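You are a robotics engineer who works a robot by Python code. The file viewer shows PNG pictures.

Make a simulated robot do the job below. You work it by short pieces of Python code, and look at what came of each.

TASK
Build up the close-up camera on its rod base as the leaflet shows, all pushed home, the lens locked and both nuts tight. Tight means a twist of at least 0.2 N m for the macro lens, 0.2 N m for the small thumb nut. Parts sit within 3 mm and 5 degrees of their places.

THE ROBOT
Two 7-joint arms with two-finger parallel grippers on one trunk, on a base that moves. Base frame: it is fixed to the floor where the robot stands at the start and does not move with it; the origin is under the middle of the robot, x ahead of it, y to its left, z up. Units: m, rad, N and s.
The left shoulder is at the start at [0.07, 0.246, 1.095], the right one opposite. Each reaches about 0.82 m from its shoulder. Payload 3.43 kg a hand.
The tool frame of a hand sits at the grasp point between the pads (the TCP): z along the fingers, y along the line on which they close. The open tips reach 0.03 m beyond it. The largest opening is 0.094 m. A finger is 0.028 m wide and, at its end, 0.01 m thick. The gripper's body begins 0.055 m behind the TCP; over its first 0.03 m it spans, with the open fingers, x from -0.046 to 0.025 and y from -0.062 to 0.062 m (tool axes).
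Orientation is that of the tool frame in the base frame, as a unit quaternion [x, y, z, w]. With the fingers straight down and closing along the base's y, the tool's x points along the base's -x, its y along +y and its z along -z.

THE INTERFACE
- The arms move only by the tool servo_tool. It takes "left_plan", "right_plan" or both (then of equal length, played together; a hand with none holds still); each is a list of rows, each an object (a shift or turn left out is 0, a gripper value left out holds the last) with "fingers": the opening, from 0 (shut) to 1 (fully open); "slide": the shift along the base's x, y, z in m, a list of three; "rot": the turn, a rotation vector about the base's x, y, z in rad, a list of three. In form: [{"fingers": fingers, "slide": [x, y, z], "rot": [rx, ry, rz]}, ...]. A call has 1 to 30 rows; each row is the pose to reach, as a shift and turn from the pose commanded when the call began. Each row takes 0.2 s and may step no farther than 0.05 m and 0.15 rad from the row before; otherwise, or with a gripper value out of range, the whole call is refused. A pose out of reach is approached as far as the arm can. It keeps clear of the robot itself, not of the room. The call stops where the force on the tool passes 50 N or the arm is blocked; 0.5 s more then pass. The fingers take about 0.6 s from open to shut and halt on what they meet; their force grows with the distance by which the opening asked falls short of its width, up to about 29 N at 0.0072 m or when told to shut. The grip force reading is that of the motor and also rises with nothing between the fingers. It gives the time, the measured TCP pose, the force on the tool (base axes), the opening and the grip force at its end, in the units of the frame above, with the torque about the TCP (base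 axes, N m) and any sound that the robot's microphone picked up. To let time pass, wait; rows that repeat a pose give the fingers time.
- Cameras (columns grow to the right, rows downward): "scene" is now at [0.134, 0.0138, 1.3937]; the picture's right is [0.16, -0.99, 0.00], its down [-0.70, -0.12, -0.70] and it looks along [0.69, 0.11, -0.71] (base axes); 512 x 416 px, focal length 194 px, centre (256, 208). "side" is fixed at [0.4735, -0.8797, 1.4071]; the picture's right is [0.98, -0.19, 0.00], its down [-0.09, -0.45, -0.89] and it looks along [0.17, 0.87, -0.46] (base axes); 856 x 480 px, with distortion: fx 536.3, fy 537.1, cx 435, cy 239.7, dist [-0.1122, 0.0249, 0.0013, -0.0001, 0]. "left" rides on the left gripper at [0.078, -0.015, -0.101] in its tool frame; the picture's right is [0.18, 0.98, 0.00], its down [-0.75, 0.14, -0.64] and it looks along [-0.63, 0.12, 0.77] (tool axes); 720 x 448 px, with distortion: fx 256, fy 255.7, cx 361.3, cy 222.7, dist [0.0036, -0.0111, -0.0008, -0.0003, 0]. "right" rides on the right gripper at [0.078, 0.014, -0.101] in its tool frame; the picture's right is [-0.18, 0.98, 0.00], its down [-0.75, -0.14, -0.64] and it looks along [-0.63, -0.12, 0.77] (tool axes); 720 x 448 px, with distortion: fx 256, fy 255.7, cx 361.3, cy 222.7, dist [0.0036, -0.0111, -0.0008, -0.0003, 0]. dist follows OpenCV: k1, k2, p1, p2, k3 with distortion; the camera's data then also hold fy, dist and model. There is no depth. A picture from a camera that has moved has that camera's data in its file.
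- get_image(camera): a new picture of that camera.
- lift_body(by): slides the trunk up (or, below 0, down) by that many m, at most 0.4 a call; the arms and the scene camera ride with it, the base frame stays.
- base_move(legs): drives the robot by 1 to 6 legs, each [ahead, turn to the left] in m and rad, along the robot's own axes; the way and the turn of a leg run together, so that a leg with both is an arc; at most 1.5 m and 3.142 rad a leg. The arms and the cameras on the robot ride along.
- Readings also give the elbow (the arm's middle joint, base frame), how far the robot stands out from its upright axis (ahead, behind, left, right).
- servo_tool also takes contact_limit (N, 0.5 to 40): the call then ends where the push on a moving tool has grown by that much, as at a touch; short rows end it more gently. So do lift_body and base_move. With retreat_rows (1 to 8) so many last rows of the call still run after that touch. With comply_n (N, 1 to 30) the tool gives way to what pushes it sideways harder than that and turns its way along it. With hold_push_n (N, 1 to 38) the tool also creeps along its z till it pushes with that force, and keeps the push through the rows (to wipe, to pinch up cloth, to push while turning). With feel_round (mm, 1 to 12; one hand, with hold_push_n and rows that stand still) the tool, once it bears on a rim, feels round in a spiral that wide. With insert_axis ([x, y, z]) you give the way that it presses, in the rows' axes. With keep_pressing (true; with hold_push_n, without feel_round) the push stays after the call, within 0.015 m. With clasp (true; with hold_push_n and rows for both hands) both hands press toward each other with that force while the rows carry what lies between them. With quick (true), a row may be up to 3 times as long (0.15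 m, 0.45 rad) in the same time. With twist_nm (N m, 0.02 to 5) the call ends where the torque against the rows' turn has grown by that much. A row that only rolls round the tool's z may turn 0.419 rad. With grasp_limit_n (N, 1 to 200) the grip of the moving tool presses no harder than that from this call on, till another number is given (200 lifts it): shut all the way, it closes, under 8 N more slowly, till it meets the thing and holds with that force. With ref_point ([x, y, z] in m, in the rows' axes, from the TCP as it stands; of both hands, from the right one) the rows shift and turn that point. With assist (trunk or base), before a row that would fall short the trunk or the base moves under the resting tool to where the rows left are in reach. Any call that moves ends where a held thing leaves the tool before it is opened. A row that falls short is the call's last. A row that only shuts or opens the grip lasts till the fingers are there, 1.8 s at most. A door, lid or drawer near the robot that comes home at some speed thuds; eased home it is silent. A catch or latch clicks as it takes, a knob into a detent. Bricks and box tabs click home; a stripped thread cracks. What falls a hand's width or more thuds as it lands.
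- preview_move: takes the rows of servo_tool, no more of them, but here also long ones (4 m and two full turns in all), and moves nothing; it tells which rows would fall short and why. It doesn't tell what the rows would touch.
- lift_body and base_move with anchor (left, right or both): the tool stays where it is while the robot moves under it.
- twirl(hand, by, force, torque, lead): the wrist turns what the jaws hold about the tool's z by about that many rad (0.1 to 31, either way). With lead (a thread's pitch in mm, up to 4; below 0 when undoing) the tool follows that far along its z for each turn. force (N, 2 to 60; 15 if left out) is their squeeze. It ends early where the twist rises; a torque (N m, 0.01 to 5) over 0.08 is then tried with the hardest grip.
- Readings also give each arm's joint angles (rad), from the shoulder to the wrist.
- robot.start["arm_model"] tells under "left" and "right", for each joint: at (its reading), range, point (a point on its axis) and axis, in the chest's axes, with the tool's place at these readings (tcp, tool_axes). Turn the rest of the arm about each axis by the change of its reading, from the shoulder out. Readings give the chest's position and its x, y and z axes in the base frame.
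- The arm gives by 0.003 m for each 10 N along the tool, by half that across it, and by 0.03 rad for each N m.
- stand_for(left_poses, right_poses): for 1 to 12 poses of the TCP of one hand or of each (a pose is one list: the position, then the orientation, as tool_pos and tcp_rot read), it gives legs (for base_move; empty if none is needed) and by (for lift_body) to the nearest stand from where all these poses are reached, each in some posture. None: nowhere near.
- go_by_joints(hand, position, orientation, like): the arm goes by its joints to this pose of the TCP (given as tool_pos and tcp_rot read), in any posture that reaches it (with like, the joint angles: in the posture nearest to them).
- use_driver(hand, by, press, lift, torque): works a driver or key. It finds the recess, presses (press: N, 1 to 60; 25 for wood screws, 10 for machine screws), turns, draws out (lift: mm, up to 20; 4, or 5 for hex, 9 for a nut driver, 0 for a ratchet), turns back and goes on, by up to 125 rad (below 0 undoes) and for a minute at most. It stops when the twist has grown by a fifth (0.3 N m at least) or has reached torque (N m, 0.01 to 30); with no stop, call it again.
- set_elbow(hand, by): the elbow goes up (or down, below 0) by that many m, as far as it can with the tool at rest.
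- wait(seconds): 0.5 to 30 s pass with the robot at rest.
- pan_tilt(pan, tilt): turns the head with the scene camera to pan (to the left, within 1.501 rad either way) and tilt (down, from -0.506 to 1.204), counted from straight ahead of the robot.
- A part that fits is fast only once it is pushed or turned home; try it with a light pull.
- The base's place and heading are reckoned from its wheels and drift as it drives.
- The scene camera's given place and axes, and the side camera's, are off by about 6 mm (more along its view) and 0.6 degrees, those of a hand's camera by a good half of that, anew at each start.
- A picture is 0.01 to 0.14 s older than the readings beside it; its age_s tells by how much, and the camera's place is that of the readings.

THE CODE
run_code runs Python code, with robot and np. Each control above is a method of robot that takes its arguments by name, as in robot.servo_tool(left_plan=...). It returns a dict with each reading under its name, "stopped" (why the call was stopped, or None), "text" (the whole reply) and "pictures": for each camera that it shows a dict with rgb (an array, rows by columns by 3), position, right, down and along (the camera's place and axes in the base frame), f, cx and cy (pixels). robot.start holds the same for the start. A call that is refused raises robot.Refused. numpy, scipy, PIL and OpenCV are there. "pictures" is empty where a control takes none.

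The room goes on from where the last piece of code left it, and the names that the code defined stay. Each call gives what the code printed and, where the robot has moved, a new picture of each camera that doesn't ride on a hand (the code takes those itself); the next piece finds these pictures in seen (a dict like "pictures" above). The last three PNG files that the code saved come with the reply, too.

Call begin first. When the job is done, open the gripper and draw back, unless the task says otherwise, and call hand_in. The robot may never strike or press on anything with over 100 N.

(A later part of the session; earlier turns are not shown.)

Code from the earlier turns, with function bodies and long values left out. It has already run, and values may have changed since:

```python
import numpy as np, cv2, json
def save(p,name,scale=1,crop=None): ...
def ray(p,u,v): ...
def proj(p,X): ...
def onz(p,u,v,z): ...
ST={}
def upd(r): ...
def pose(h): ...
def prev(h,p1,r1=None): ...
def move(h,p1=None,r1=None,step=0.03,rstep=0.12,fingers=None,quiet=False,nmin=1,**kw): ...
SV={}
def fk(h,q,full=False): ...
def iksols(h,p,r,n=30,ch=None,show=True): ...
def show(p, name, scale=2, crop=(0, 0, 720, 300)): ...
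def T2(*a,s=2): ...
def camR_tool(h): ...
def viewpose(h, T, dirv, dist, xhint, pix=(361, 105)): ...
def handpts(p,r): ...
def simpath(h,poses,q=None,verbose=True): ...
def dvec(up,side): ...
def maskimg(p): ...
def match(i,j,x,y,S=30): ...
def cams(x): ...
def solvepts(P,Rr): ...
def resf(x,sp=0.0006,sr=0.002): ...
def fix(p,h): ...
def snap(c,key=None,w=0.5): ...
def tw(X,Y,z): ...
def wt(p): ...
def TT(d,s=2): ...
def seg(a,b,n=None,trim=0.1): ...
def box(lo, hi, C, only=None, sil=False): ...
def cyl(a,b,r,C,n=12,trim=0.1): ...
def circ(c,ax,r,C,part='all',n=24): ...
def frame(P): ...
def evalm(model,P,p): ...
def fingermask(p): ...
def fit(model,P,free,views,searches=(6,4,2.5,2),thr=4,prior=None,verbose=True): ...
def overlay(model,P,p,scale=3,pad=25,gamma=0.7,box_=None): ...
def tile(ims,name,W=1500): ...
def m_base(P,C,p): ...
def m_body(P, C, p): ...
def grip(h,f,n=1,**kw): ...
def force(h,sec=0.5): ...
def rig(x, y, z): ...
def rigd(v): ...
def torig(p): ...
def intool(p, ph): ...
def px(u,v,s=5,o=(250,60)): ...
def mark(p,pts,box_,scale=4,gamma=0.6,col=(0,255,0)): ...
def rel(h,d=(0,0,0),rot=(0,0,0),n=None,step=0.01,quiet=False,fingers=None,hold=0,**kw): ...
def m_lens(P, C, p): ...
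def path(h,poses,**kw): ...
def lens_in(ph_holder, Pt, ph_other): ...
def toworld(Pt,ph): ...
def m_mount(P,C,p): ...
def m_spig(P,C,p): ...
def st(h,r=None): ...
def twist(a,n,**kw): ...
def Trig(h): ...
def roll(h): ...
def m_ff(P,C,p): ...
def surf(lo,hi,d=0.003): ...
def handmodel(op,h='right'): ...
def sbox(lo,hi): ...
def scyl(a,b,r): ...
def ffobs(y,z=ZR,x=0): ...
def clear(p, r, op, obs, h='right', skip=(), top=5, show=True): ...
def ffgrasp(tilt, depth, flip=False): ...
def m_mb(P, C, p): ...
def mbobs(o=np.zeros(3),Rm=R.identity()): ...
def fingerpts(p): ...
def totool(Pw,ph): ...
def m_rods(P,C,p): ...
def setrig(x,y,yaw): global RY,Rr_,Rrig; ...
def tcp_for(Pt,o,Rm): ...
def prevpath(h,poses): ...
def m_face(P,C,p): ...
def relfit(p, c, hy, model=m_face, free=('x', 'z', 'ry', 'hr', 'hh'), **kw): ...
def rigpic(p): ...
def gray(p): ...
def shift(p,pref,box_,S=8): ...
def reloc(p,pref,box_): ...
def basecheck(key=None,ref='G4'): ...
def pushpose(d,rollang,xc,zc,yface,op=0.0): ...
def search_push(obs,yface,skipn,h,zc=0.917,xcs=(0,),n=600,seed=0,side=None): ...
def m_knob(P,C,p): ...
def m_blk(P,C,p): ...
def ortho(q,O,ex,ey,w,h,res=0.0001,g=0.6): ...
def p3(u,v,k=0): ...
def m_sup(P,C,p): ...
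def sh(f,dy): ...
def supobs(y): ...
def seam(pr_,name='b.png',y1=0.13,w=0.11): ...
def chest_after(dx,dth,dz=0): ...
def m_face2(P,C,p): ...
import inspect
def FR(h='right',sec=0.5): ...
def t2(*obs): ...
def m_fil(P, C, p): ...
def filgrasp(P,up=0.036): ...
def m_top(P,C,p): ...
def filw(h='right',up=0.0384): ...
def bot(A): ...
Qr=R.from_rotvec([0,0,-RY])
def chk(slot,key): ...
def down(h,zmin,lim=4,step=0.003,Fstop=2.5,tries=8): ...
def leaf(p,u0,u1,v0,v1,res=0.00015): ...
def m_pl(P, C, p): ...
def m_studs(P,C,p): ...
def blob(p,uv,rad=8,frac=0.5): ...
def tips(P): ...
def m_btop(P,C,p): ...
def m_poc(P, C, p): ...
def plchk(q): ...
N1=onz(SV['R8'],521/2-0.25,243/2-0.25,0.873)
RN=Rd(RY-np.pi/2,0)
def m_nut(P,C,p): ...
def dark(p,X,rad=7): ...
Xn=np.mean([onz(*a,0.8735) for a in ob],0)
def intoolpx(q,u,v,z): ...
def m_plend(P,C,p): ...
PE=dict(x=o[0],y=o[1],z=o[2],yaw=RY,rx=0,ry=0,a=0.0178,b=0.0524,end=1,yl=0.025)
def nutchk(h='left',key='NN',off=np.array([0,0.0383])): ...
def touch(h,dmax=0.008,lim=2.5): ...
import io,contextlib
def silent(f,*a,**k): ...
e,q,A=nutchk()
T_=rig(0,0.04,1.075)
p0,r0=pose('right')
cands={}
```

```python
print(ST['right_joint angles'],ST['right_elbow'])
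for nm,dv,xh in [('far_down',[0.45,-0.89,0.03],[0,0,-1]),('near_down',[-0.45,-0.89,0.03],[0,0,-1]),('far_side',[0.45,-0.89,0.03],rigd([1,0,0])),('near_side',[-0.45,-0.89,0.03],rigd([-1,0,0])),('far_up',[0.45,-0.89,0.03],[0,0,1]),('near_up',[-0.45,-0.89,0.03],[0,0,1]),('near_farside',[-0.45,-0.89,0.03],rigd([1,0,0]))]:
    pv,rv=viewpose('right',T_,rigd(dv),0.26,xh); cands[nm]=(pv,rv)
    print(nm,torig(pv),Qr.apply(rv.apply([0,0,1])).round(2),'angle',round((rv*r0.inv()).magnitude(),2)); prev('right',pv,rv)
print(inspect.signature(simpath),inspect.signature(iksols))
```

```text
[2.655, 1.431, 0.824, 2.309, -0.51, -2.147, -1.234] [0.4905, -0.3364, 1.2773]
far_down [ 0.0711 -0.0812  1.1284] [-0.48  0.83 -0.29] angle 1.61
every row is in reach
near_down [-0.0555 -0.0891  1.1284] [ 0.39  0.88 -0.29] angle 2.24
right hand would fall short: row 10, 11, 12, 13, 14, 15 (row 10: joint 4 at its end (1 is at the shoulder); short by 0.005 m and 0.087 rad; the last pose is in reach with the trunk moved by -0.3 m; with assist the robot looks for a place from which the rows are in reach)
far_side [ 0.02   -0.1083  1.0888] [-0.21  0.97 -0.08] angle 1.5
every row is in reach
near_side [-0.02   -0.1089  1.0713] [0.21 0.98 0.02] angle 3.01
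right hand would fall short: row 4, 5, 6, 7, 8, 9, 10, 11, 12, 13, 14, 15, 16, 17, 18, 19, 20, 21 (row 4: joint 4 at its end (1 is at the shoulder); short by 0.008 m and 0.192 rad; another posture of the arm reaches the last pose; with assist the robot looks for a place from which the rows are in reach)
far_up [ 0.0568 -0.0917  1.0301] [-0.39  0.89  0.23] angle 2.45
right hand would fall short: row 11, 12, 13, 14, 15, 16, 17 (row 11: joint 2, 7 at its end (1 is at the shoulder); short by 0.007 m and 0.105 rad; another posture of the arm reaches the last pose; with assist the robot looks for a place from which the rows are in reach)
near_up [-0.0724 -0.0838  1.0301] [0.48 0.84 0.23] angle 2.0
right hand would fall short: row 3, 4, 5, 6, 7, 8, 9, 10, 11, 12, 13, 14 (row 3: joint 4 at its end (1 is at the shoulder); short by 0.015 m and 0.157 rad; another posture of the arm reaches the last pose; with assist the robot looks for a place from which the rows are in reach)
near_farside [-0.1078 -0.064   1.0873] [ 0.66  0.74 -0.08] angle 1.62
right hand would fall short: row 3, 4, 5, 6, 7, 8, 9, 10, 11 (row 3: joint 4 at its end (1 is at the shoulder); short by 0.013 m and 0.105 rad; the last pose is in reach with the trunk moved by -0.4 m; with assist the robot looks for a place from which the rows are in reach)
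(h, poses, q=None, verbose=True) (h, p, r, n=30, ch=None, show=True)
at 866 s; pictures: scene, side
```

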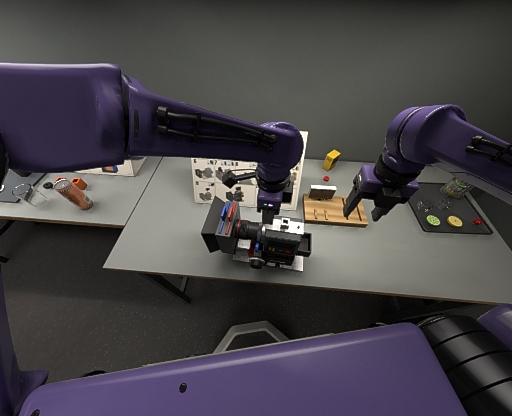

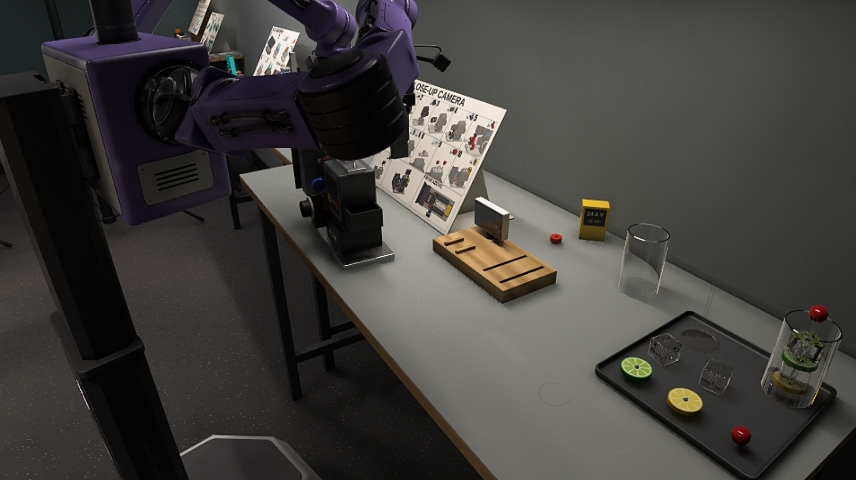

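```python
pv,rv=cands['far_down']
mid=pv+rigd([0.0,-0.07,0.03])
simpath('right',[(mid,rv),(pv,rv)])
move('right',mid,rv,quiet=True,fingers=1.0,contact_limit=10); st('right'); print(ST['right_elbow'])
move('right',pv,rv,quiet=True,step=0.015,contact_limit=8); st('right')
q=snap('right','W1'); u,v=proj(q,np.array([T_]))[0].astype(int); print(u,v)
tile([mark(q,[],(u-70,v-60,u+70,v+70),scale=9,gamma=0.7)],'o.png',1950); save(q,'r1.png',1.5)
```

```text
[0.608 0.017 1.158] q [ 2.08  1.49  0.98  1.76  0.31 -1.82 -1.06] m 0.38 e 0.000 leaf 0.138 zmin 1.079 elb [ 0.49 -0.34  1.24]
[0.588 0.084 1.128] q [ 1.92  1.34  1.04  1.8   0.24 -1.55 -1.24] m 0.71 e 0.000 leaf 0.119 zmin 1.049 elb [ 0.52 -0.31  1.25]
 right rig [ 0.069  -0.1511  1.1578] z [-0.483  0.828 -0.284] x [ 0.129 -0.253 -0.959] F [-0.8  0.   0.1] T [0.03 0.02 0.01] op 0.0941
[0.4964, -0.337, 1.2529]
 right rig [ 0.0724 -0.0811  1.1288] z [-0.476  0.832 -0.284] x [ 0.127 -0.255 -0.959] F [-0.3 -0.1  0. ] T [0.01 0.03 0.04] op 0.0941
359 96
at 875 s; pictures: scene, side, o.png, r1.png
```

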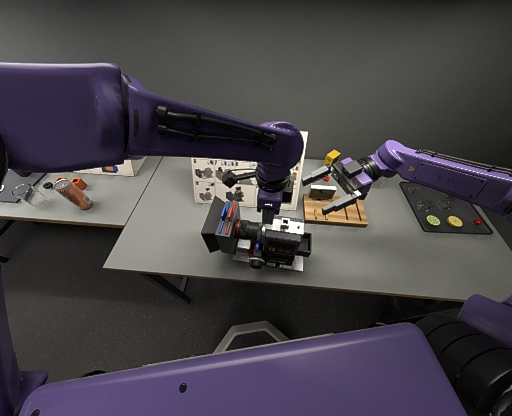

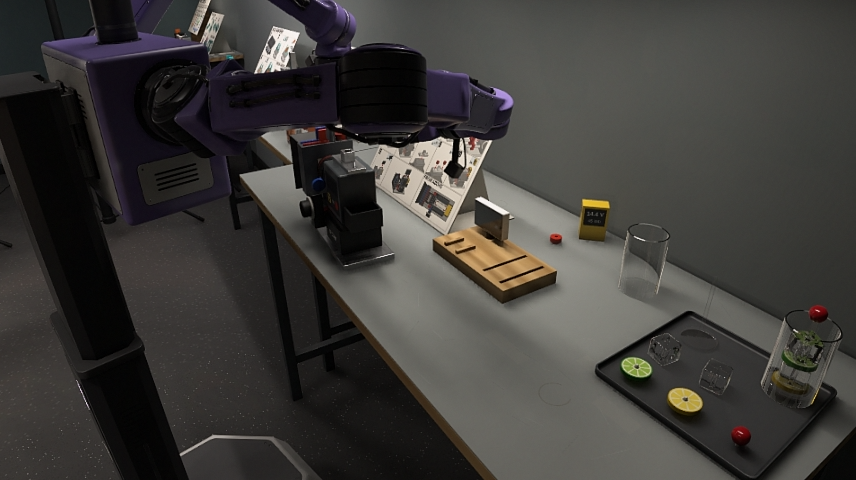

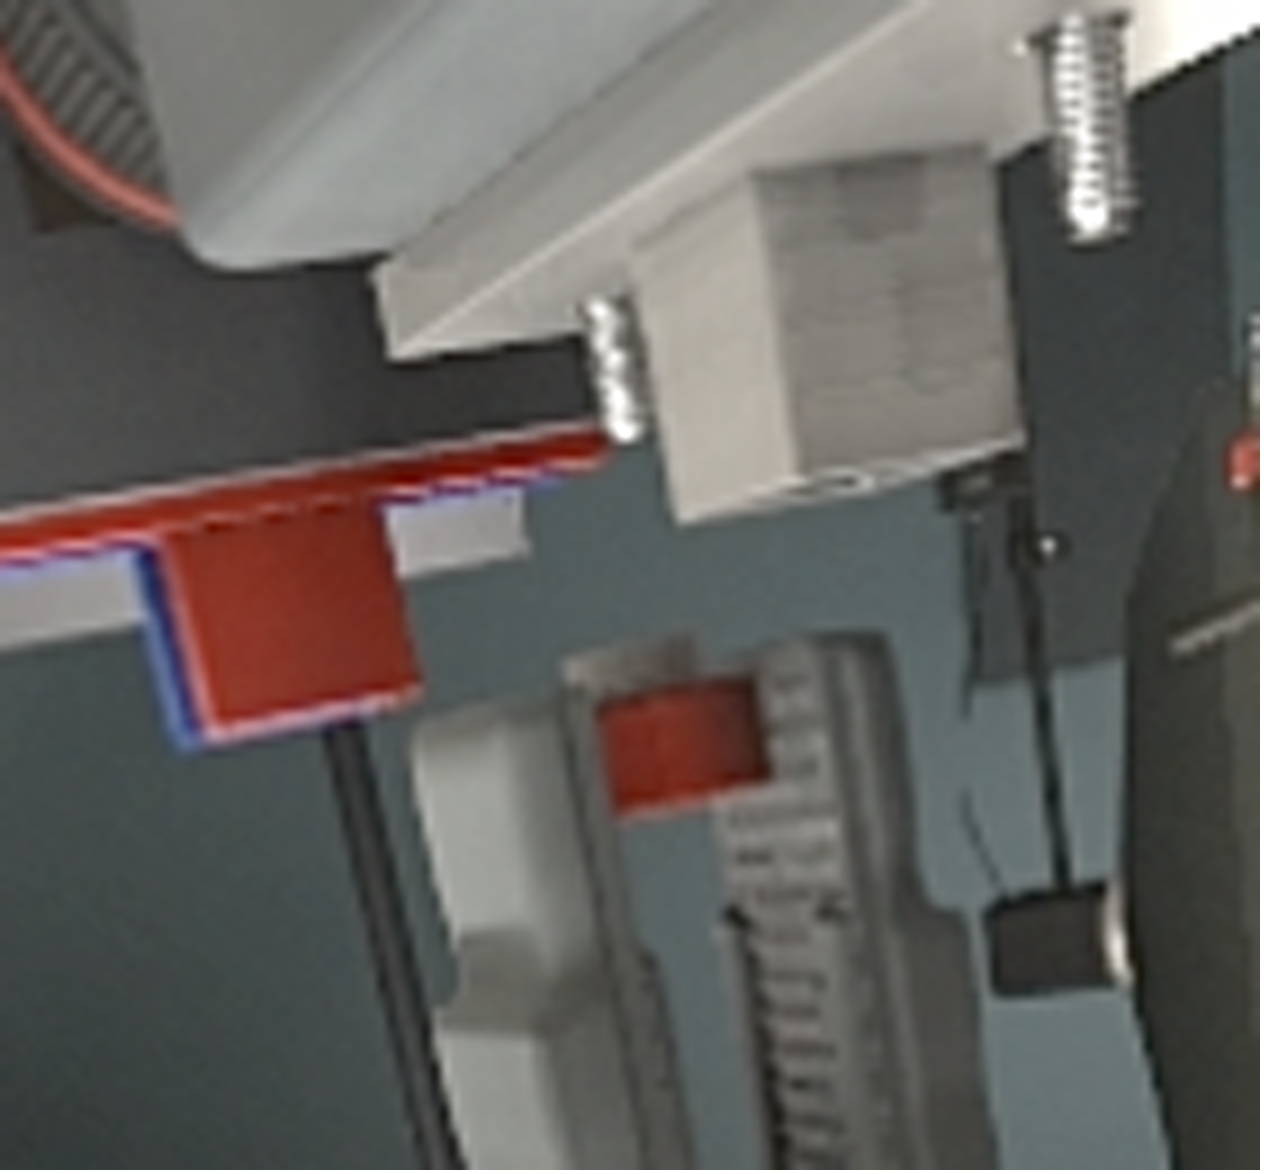

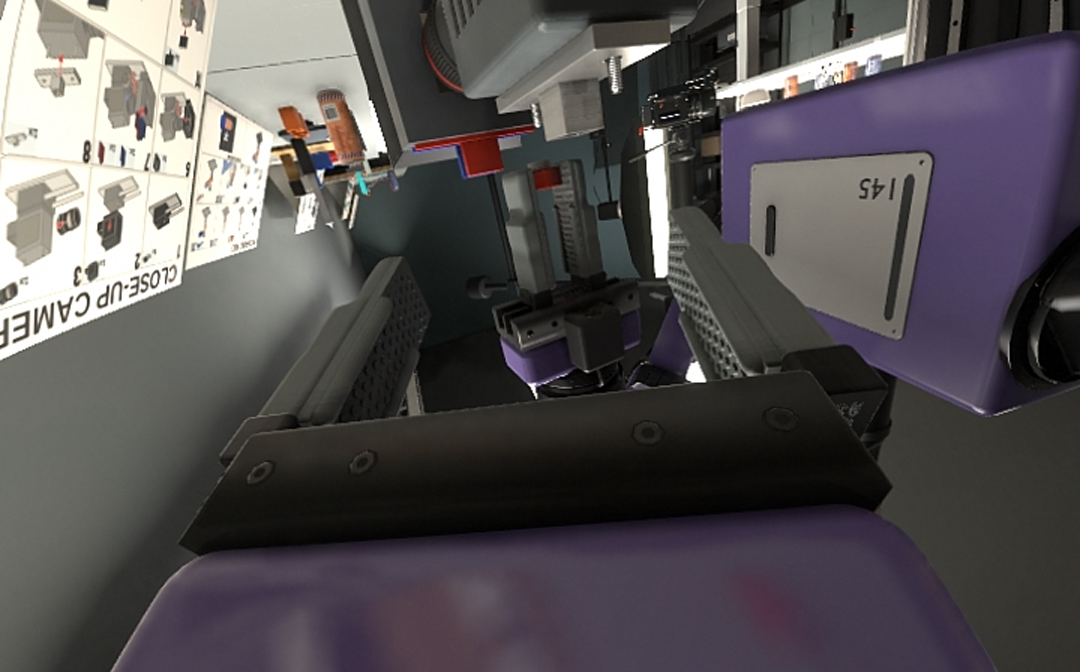

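```python
qW=SV['W1']; qL=snap('left','N10')
def W9(u,v): return (359-70+u/9-0.44,96-60+v/9-0.44)
def onplane(q,uv,X0,n):
    o,w=ray(q,*uv); return o+w*np.dot(X0-o,n)/np.dot(w,n)
nv=rigd([0.45,-0.89,0]); S_=rig(0,0.0407,1.0655); Nn=rig(-0.0003,0.050,1.09)
print('stud tip',torig(onplane(qW,W9(627,441),S_,nv)),'stud base',torig(onplane(qW,W9(603,297),S_,nv)))
print('boss bottom L,R',torig(onplane(qW,W9(563,662),Nn,nv)),torig(onplane(qW,W9(695,637),Nn,nv)))
print('disc right edge bottom/top',torig(onplane(qW,W9(755,678),Nn,nv)),torig(onplane(qW,W9(773,778),Nn,nv)))
print('tips',torig(onplane(qW,W9(860,634),rig(-0.017,0.036,1.085),nv)),torig(onplane(qW,W9(490,708),rig(0.02,0.045,1.085),nv)))
print(torig(qL['tp']))
# nut on the table, refit with the hole only + disc outline in all left views
def m_nut2(P,C,p): return circ([0,0,0],[0,0,1],P['r'],C,n=32)+circ([0,0,0],[0,0,1],P['hr'],C,n=12)+circ([0,0,-P['h']],[0,0,1],P['r'],C,'near',n=32)
for z in(0.8735,0.8765):
    print(z,[torig(onz(SV[k],*dark(SV[k],Xn),z))[:2].round(4).tolist() for k in('N1','N2','N3','N4','N5','N6')])
for k in('R8','F3'): print(k,torig(onz(SV[k],*dark(SV[k],N1,rad=5),0.8765)))
```

```text
stud tip [-0.001   0.0402  1.065 ] stud base [-0.0011  0.0402  1.0525]
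boss bottom L,R [0.0047 0.0525 1.0832] [-0.0079  0.0462  1.0834]
disc right edge bottom/top [-0.0128  0.0437  1.0885] [-0.013   0.0436  1.0985]
tips [-0.0205  0.0342  1.0864] [0.0175 0.0437 1.0863]
[-0.0019  0.0482  1.1152]
0.8735 [[-0.0211, 0.3111], [-0.0204, 0.3115], [-0.0208, 0.3096], [-0.021, 0.3098], [-0.0202, 0.3109], [-0.0199, 0.3105]]
0.8765 [[-0.0213, 0.3121], [-0.0212, 0.3128], [-0.0205, 0.3109], [-0.0212, 0.311], [-0.0206, 0.3124], [-0.0203, 0.3124]]
R8 [-0.0199  0.3127  0.8765]
F3 [-0.0204  0.3125  0.8765]
at 875 s; pictures: scene, side
```

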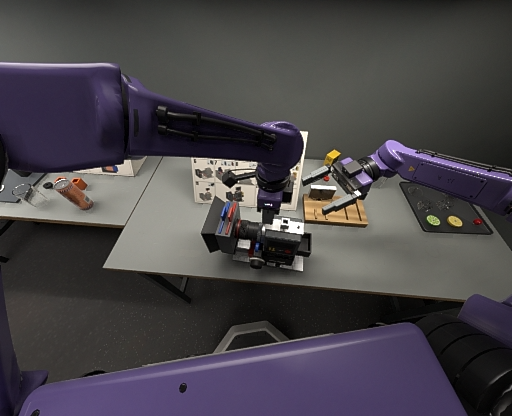

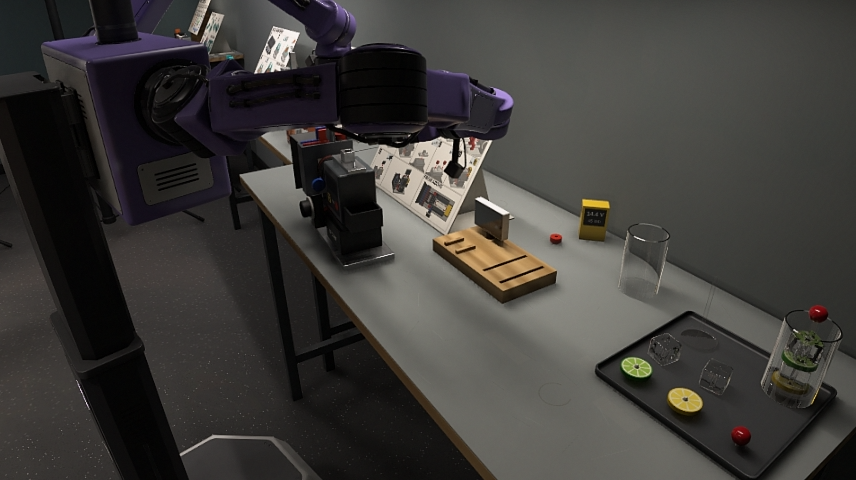

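```python
o=qL['tp']+qL['tq'].apply([0,0.002,0.0168]); NT=intoolpx(qL,*dark(qL,o),0.0168); print(NT)
def nutchk(h='left',key='NN',off=np.array([0.0001,0.0384]),NTh=None):
    NTh=NT if NTh is None else NTh
    q=snap(h,key); P=dict(PE); P['yl']=0.043
    A=fit(m_plend,P,['x','y'],[q],searches=(3,2,1.5),verbose=False)
    o=q['tp']+q['tq'].apply(NTh); Xh=onz(q,*dark(q,o),o[2]); Xb=Xh+q['tq'].apply([0,0,0.015])
    e=torig(Xb)-torig(frame(A)[0])-[off[0],off[1],0.0113]
    print('nut bottom - stud tip',e,'tilt',Qr.apply(q['tq'].apply([0,0,1])).round(4)); return e,q,A
def side(key='W',s=12):
    q=snap('right',key,w=0); return np.ascontiguousarray(mark(q,[],(325,50,400,125),scale=s,gamma=0.7)[::-1,::-1])
e,q,A=nutchk()
rel('left',rigd([-e[0],-e[1],0]),step=0.003,quiet=True)
rel('left',[0,0,-e[2]+0.003],step=0.002,quiet=True,contact_limit=3); st('left')
e,q,A=nutchk()
tile([side(),overlay(m_plend,A,q,scale=6,box_=(290,90,440,230))],'o.png',1950)
```

```text
[0.0013 0.0006 0.0168]
nut bottom - stud tip [-0.0002  0.0086  0.0182] tilt [-0.001  -0.0038 -1.    ]
 left rig [-0.0022  0.0403  1.1006] z [-0.    -0.003 -1.   ] x [-0.006  1.    -0.003] F [ 0.1 -0.2 -0.3] T [-0.02 -0.    0.  ] op 0.0236
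nut bottom - stud tip [-0.0005  0.0007  0.0035] tilt [-0.0016 -0.0016 -1.    ]
at 879 s; pictures: scene, side, o.png
```

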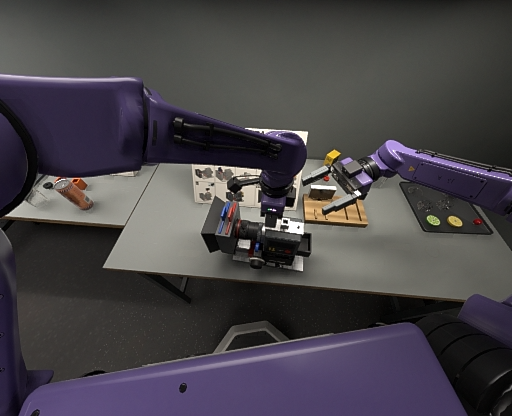

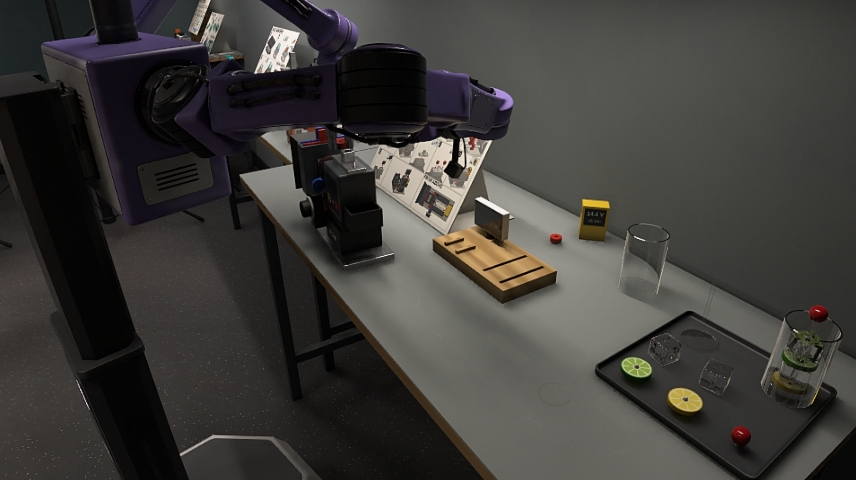

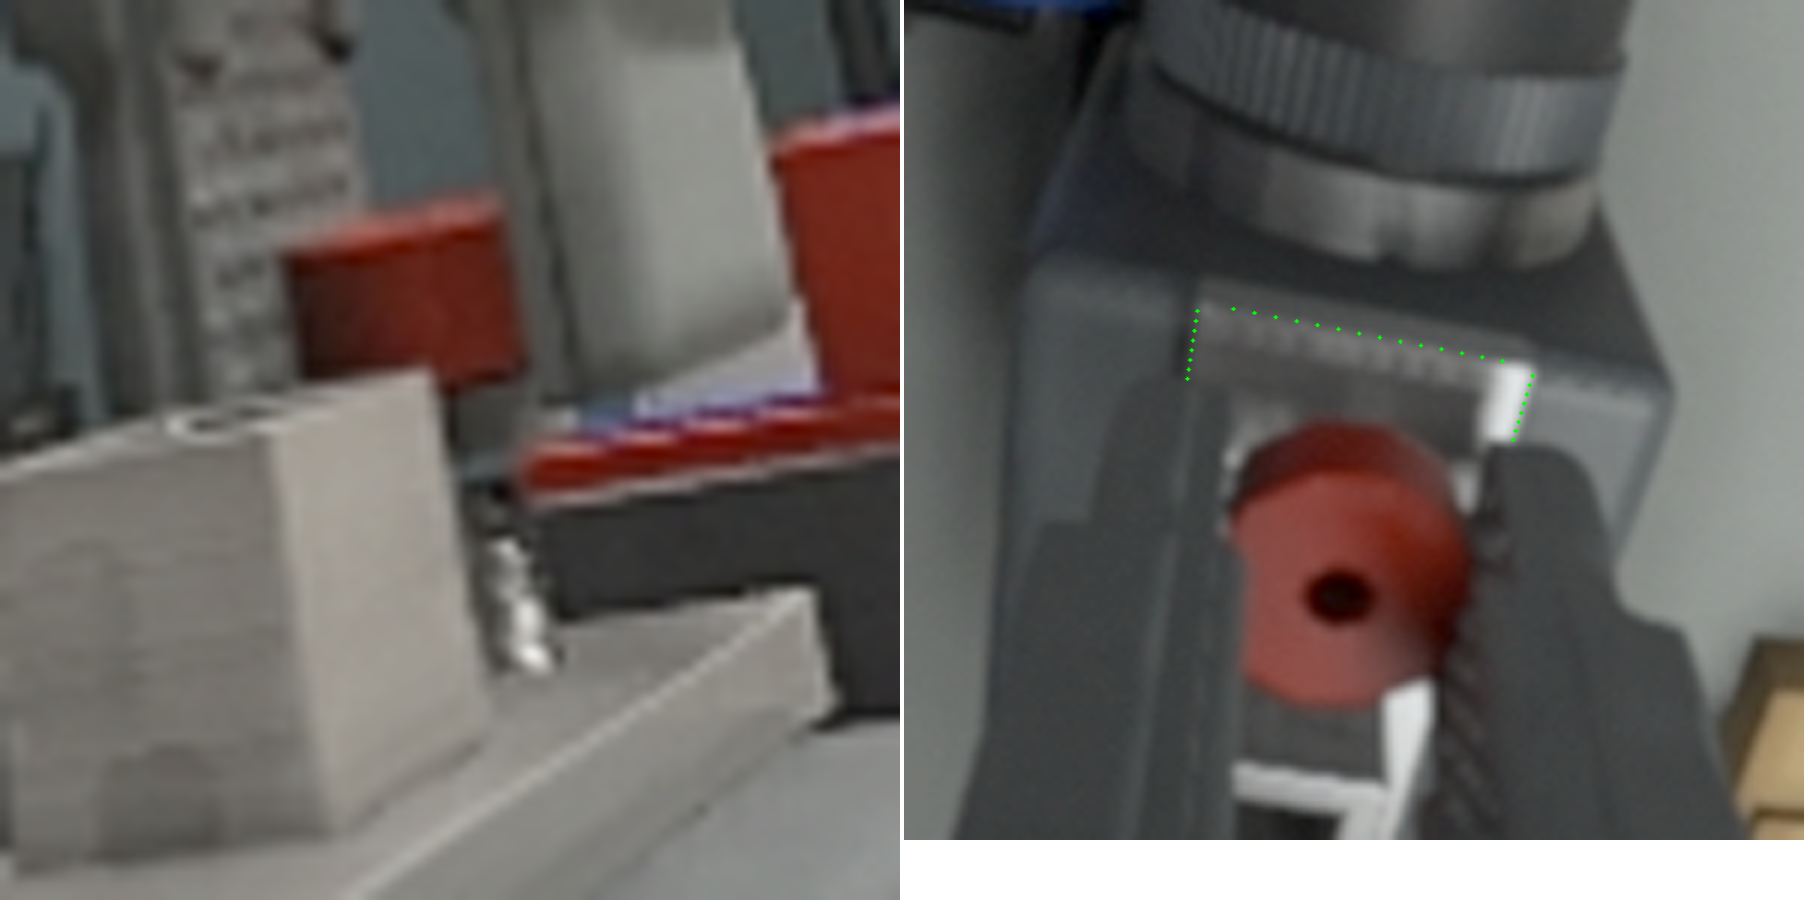

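```python
rel('left',rigd([0.0005,-0.0006,0]),n=2,quiet=True)
e,q,A=nutchk()
pf,F=touch('left',0.012)
e,q,A=nutchk()
tile([side(),overlay(m_plend,A,q,scale=6,box_=(290,90,440,230))],'o.png',1950)
```

```text
nut bottom - stud tip [-0.0003  0.0005  0.0034] tilt [-0.0015 -0.0018 -1.    ]
t=884.8 stop=stopped in row 21 (left hand): the force on the tool changed by as much as was asked; the commanded pose now lies on the row's line, as far along as the tool got
  left p=[0.4859, 0.1808, 1.0898] q=[0.6, 0.8, -0.002, 0.001] F=[0.4, -2.1, -0.7] T=[-0.06, 0.0, -0.01] op=0.0229 g=28.7 j=[2.513, -0.232, 0.864, 1.616, -0.091, -1.143, -0.49]
  >> left joints allow a turn about the tool's z of: [3.84, 0.0] | stopped in row 21 (left hand): the force on the tool changed by as much as was asked; the commanded pose now lies on the row's line, as far along as the tool got
   rig [-0.001   0.0398  1.0898] Frig [-0.2 -2.1 -0.7]
  touch [-0.001   0.0398  1.0899] [-0.4 -2.5 -0.5] [-0.09  0.02 -0.04] True
nut bottom - stud tip [ 0.0007 -0.0011 -0.007 ] tilt [ 0.0001 -0.005  -1.    ]
at 886 s; pictures: scene, side, o.png
```

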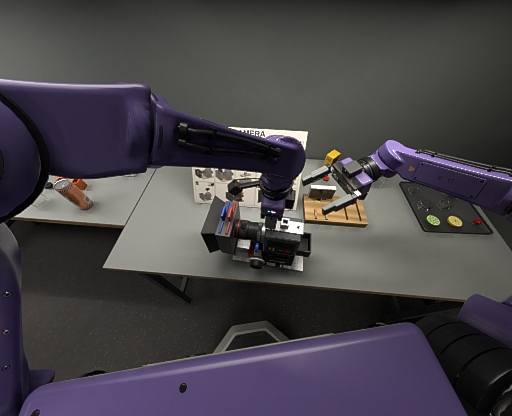

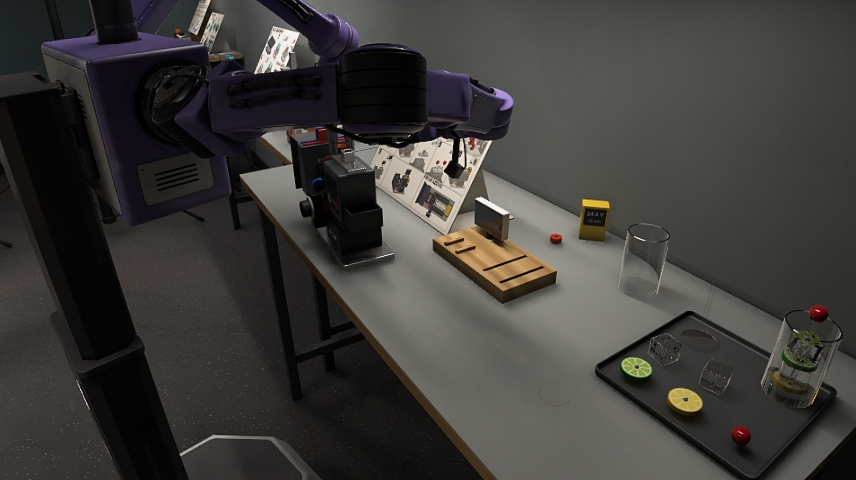

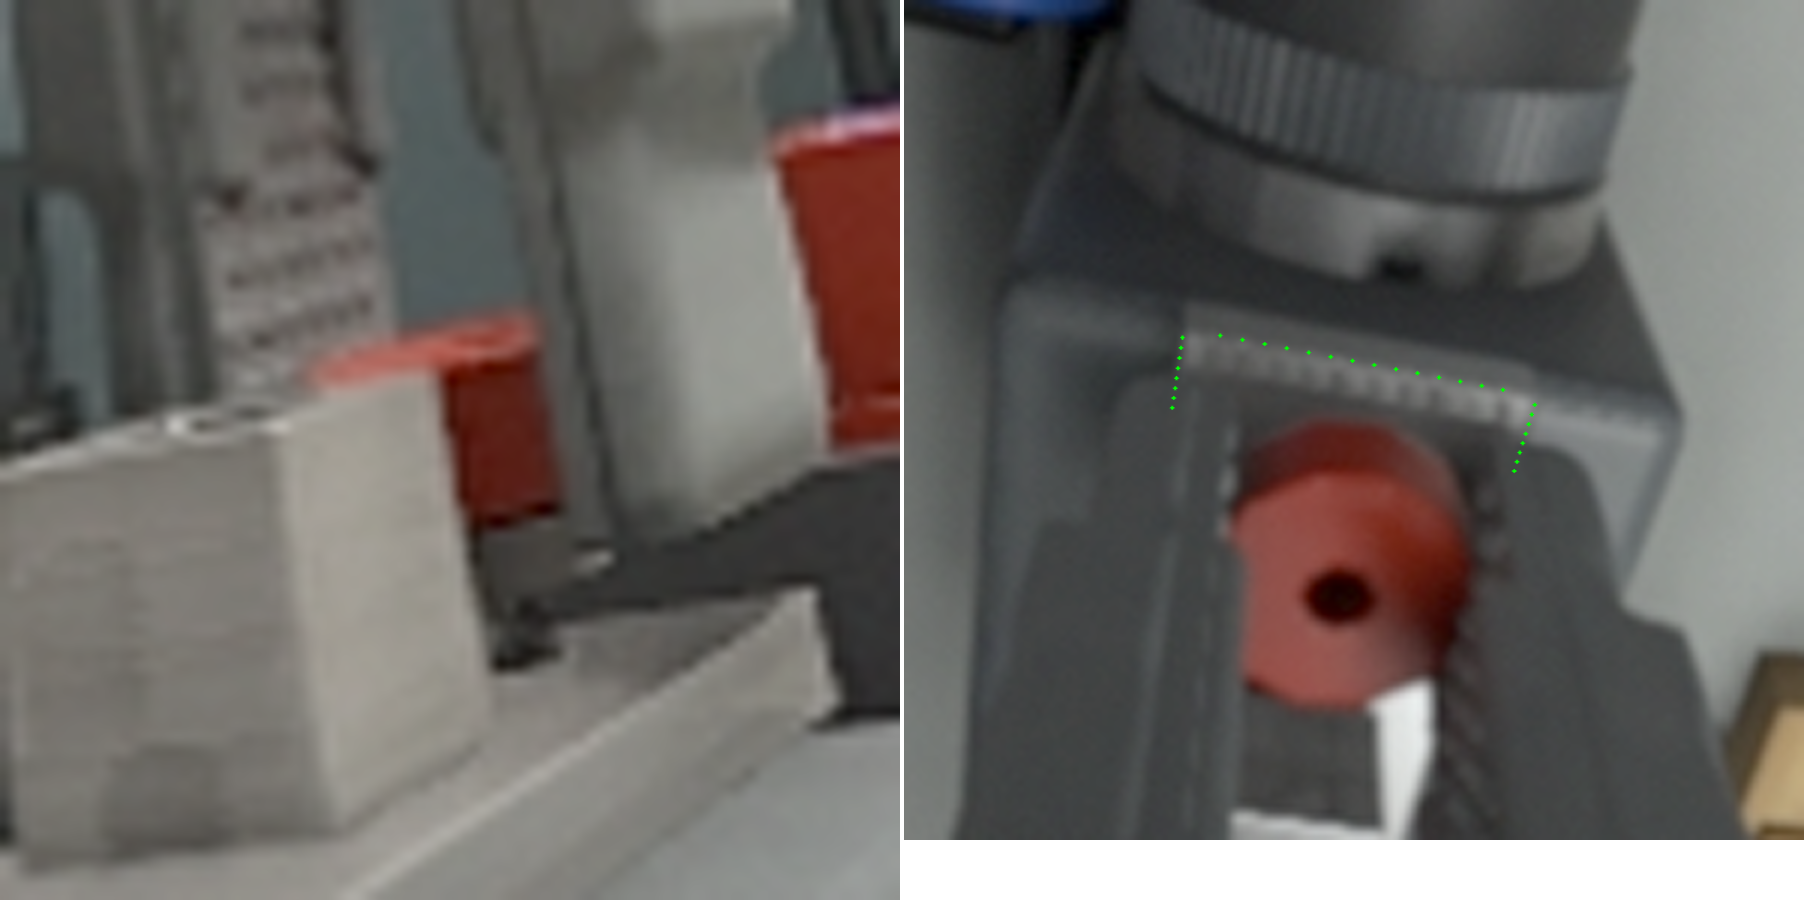

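```python
for j in robot.start['arm_model']['left']['joints'] if 'joints' in robot.start['arm_model']['left'] else []: print(j)
rel('left',rigd([0,-0.0006,0]),n=2,quiet=True); print(FR('left')); st('left')
pf,F=touch('left',0.004,lim=3)
p0,r0=pose('left')
for a in(-0.3,-0.55,0.55,2.6,3.7): print(a,end=' '); 
for a in(-0.3,-0.55,0.55,2.6,3.7):
    n=int(abs(a)/0.14)+1; print(a,robot.preview_move(left_plan=[{'rot':[0,0,-a*(i+1)/n]} for i in range(n)])['text'])
```

```text
(array([ 0.2749, -0.4944, -0.1   ]), array([-0.0206, -0.0357,  0.    ]))
 left rig [-0.0007  0.0397  1.0898] z [-0.    -0.003 -1.   ] x [-0.006  1.    -0.003] F [ 0.3 -0.5 -0.1] T [-0.02 -0.04  0.  ] op 0.0229
t=888.3 stop=stopped in row 5 (left hand): the force on the tool changed by as much as was asked; the commanded pose now lies on the row's line, as far along as the tool got
  left p=[0.4847, 0.1797, 1.0895] q=[0.6, 0.8, -0.002, 0.0] F=[-0.9, -0.8, 1.1] T=[-0.02, 0.05, -0.02] op=0.0229 g=28.8 j=[2.51, -0.237, 0.862, 1.613, -0.091, -1.145, -0.489]
  >> left joints allow a turn about the tool's z of: [3.84, 0.0] | stopped in row 5 (left hand): the force on the tool changed by as much as was asked; the commanded pose now lies on the row's line, as far along as the tool got
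   rig [-0.0025  0.0391  1.0895] Frig [-1.1 -0.5  1.1]
  touch [-0.0025  0.0391  1.0895] [-0.7  1.5  0.7] [-0.01  0.04 -0.02] True
-0.3 -0.55 0.55 2.6 3.7 -0.3 every row is in reach
-0.55 every row is in reach
0.55 every row is in reach
2.6 every row is in reach
3.7 every row is in reach
at 889 s; pictures: scene, side
```

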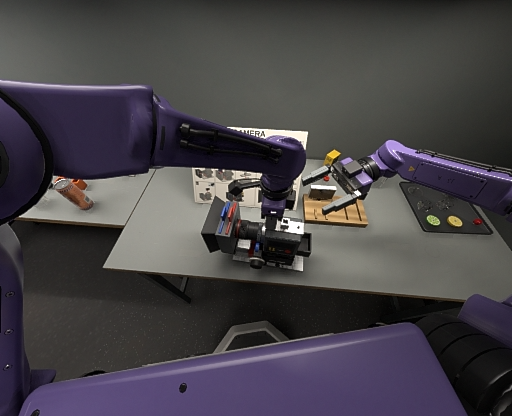

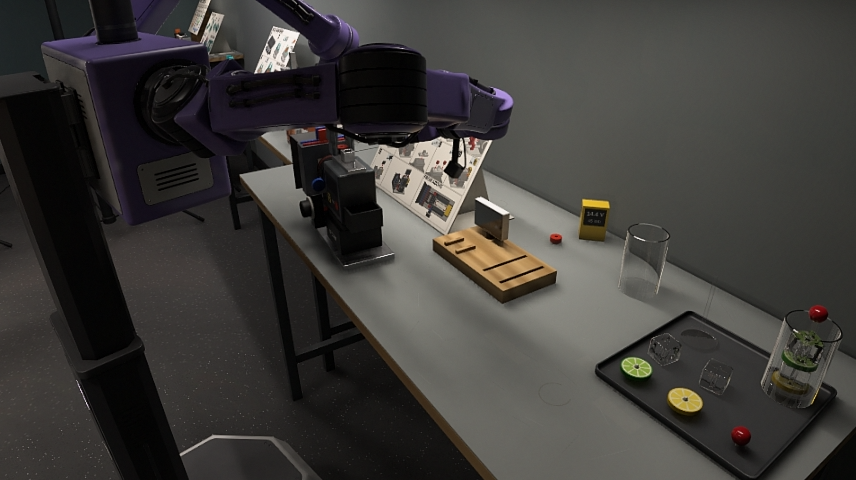

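```python
PHI={'left':0.0,'right':0.0}
def roll(h,a,dz=0.0,per=0.13,d=(0,0,0),**kw):
    n=max(1,int(np.ceil(abs(a)/per))); d=np.array(d,float)+[0,0,dz]
    rows=[{'slide':(d*i/n).tolist(),'rot':[0,0,-a*i/n]} for i in range(1,n+1)]
    return upd(getattr(robot,'servo_tool')(**{h+'_plan':rows},**kw))
def phi(h,R0):
    x=R0.inv().apply(pose(h)[1].apply([1,0,0])); return np.arctan2(x[1],x[0])
def rep(h,R0,tag):
    F,T=FR(h); print('%-6s phi %.2f'%(tag,phi(h,R0)),torig(pose(h)[0]),'F',F.round(1),'Tz %.2f'%T[2],'op %.4f'%ST[h+'_opening'],ST.get('sound','') or ''); return F,T
OPN=0.0305/0.094
grip('left',OPN); rep('left',RN,'open')
rel('left',rigd([0.0005,0.0018,0]),n=2,quiet=True)
grip('left',0.0); F,T=rep('left',RN,'shut')
r=roll('left',0.52,dz=-0.0006,contact_limit=7); print(r['stopped']); F,T=rep('left',RN,'turn')
q=snap('left','NN',w=0)
tile([side(),mark(q,[],(290,90,440,230),scale=6)],'o.png',1950)
```

```text
open   phi -0.01 [-0.0022  0.0389  1.0893] F [-0.4 -0.1  0. ] Tz -0.03 op 0.0305 
shut   phi -0.00 [-0.0016  0.0424  1.0893] F [-0.9  0.7 -0.5] Tz -0.01 op 0.0234 
None
turn   phi 0.52 [-0.0014  0.0423  1.0892] F [-0.6  0.6  0.1] Tz -0.01 op 0.0234
at 894 s; pictures: scene, side, o.png
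```

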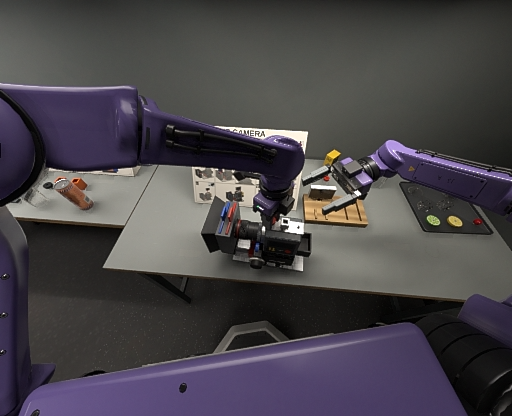

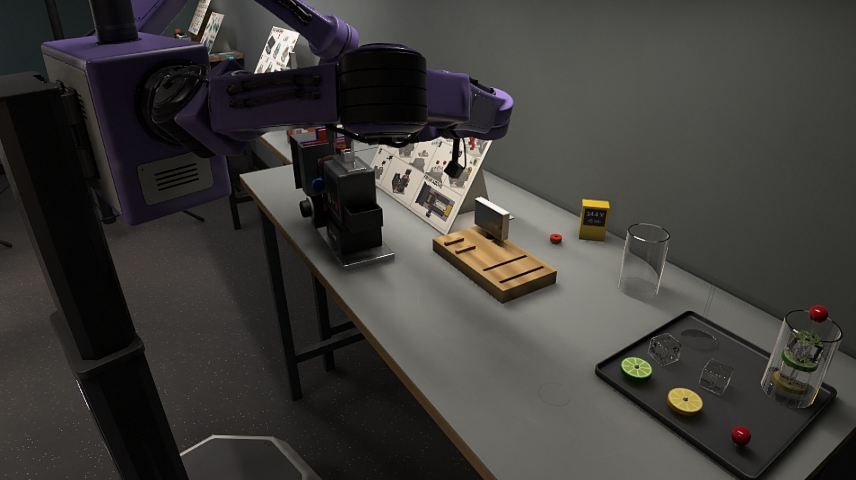

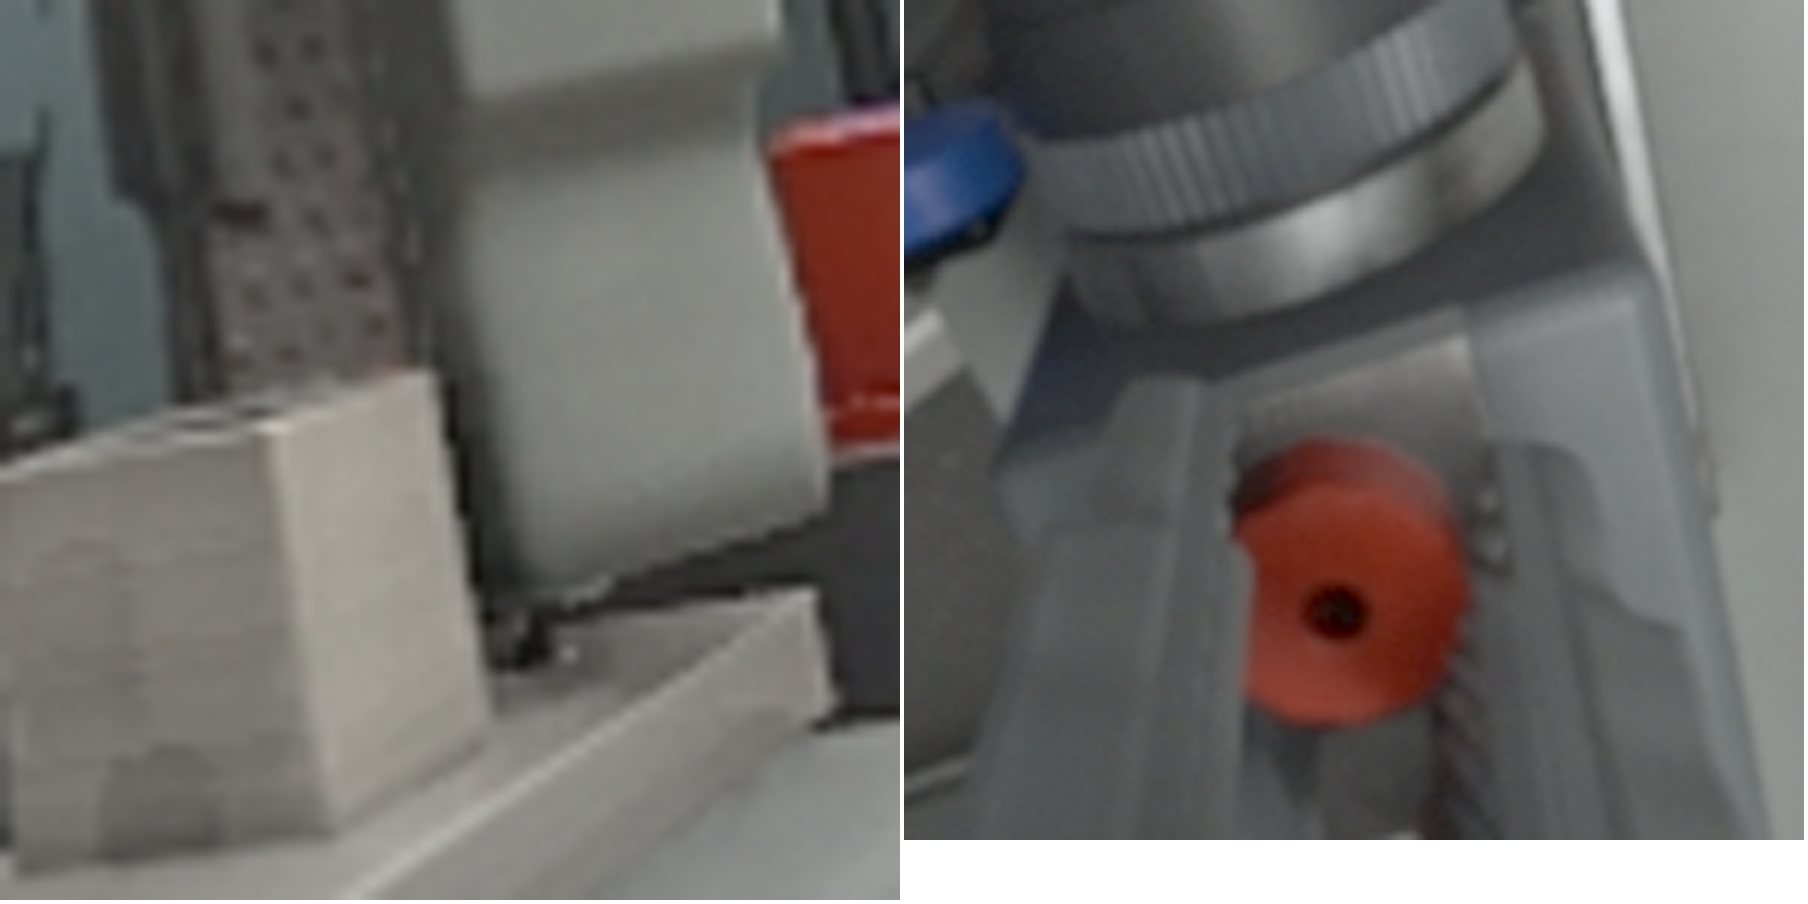

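```python
def stroke(h,R0,a=1.047,push=0.0005,lead=0.0,tw=0.15,verbose=True):
    # fingers are shut at +a/2 on entry and on exit
    grip(h,OPN)
    r=roll(h,-a,dz=push-lead,per=0.13,contact_limit=5)
    if r['stopped']: print('back stopped',r['stopped']); rep(h,R0,'back'); return 'back'
    grip(h,0.0); F1,T1=FR(h); p1=phi(h,R0)
    if np.linalg.norm(F1[:2])>1.8: rel(h,rigd([F1[0]*0.00012,F1[1]*0.00012,0]),n=1,quiet=True)
    r=roll(h,a,dz=-push,per=0.105,contact_limit=8,twist_nm=tw)
    F,T=FR(h)
    if verbose: print('shut phi %.2f F'%p1,F1.round(1),'| end phi %.2f'%phi(h,R0),torig(pose(h)[0]),'F',F.round(1),'Tz %.2f'%T[2],'op %.4f'%ST[h+'_opening'],r['stopped'] or '')
    if np.linalg.norm(F[:2])>1.8: rel(h,rigd([F[0]*0.00012,F[1]*0.00012,0]),n=1,quiet=True)
    return r['stopped']
for i in range(6):
    s=stroke('left',RN)
    if s: break
print(ST['left_joint angles'],ST['left_elbow'])
q=snap('left','NN',w=0)
tile([side(),mark(q,[],(290,90,440,230),scale=6)],'o.png',1950)
```

```text
shut phi -0.53 F [-1.5 -0.2  0.1] | end phi 0.51 [-0.0014  0.0427  1.0889] F [ 2.4  1.2 -0.3] Tz 0.04 op 0.0245 
shut phi -0.53 F [-0.4  1.8  1.1] | end phi 0.52 [-0.0013  0.0424  1.0878] F [2.3 0.4 1.1] Tz 0.05 op 0.0248 
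shut phi -0.53 F [0.3 0.7 1.3] | end phi 0.52 [-0.0009  0.0415  1.0894] F [ 1.4 -3.1  0.3] Tz 0.01 op 0.0232 
shut phi -0.53 F [-0.4 -1.3  0.7] | end phi 0.51 [-0.0014  0.0415  1.0895] F [-1.2  0.2 -0.2] Tz 0.01 op 0.0246 
shut phi -0.53 F [-1.3 -0.1  0.2] | end phi 0.52 [-0.0009  0.0404  1.0894] F [1.6 0.8 2.7] Tz 0.03 op 0.0250 
shut phi -0.53 F [-0.2  0.9  0. ] | end phi 0.51 [-0.0011  0.0425  1.0886] F [-0.7  1.9  0. ] Tz -0.04 op 0.0232 
[2.318, -0.094, 1.026, 1.616, -0.382, -1.279, -0.761] [0.2369, 0.3614, 1.4156]
at 941 s; pictures: scene, side, o.png
```

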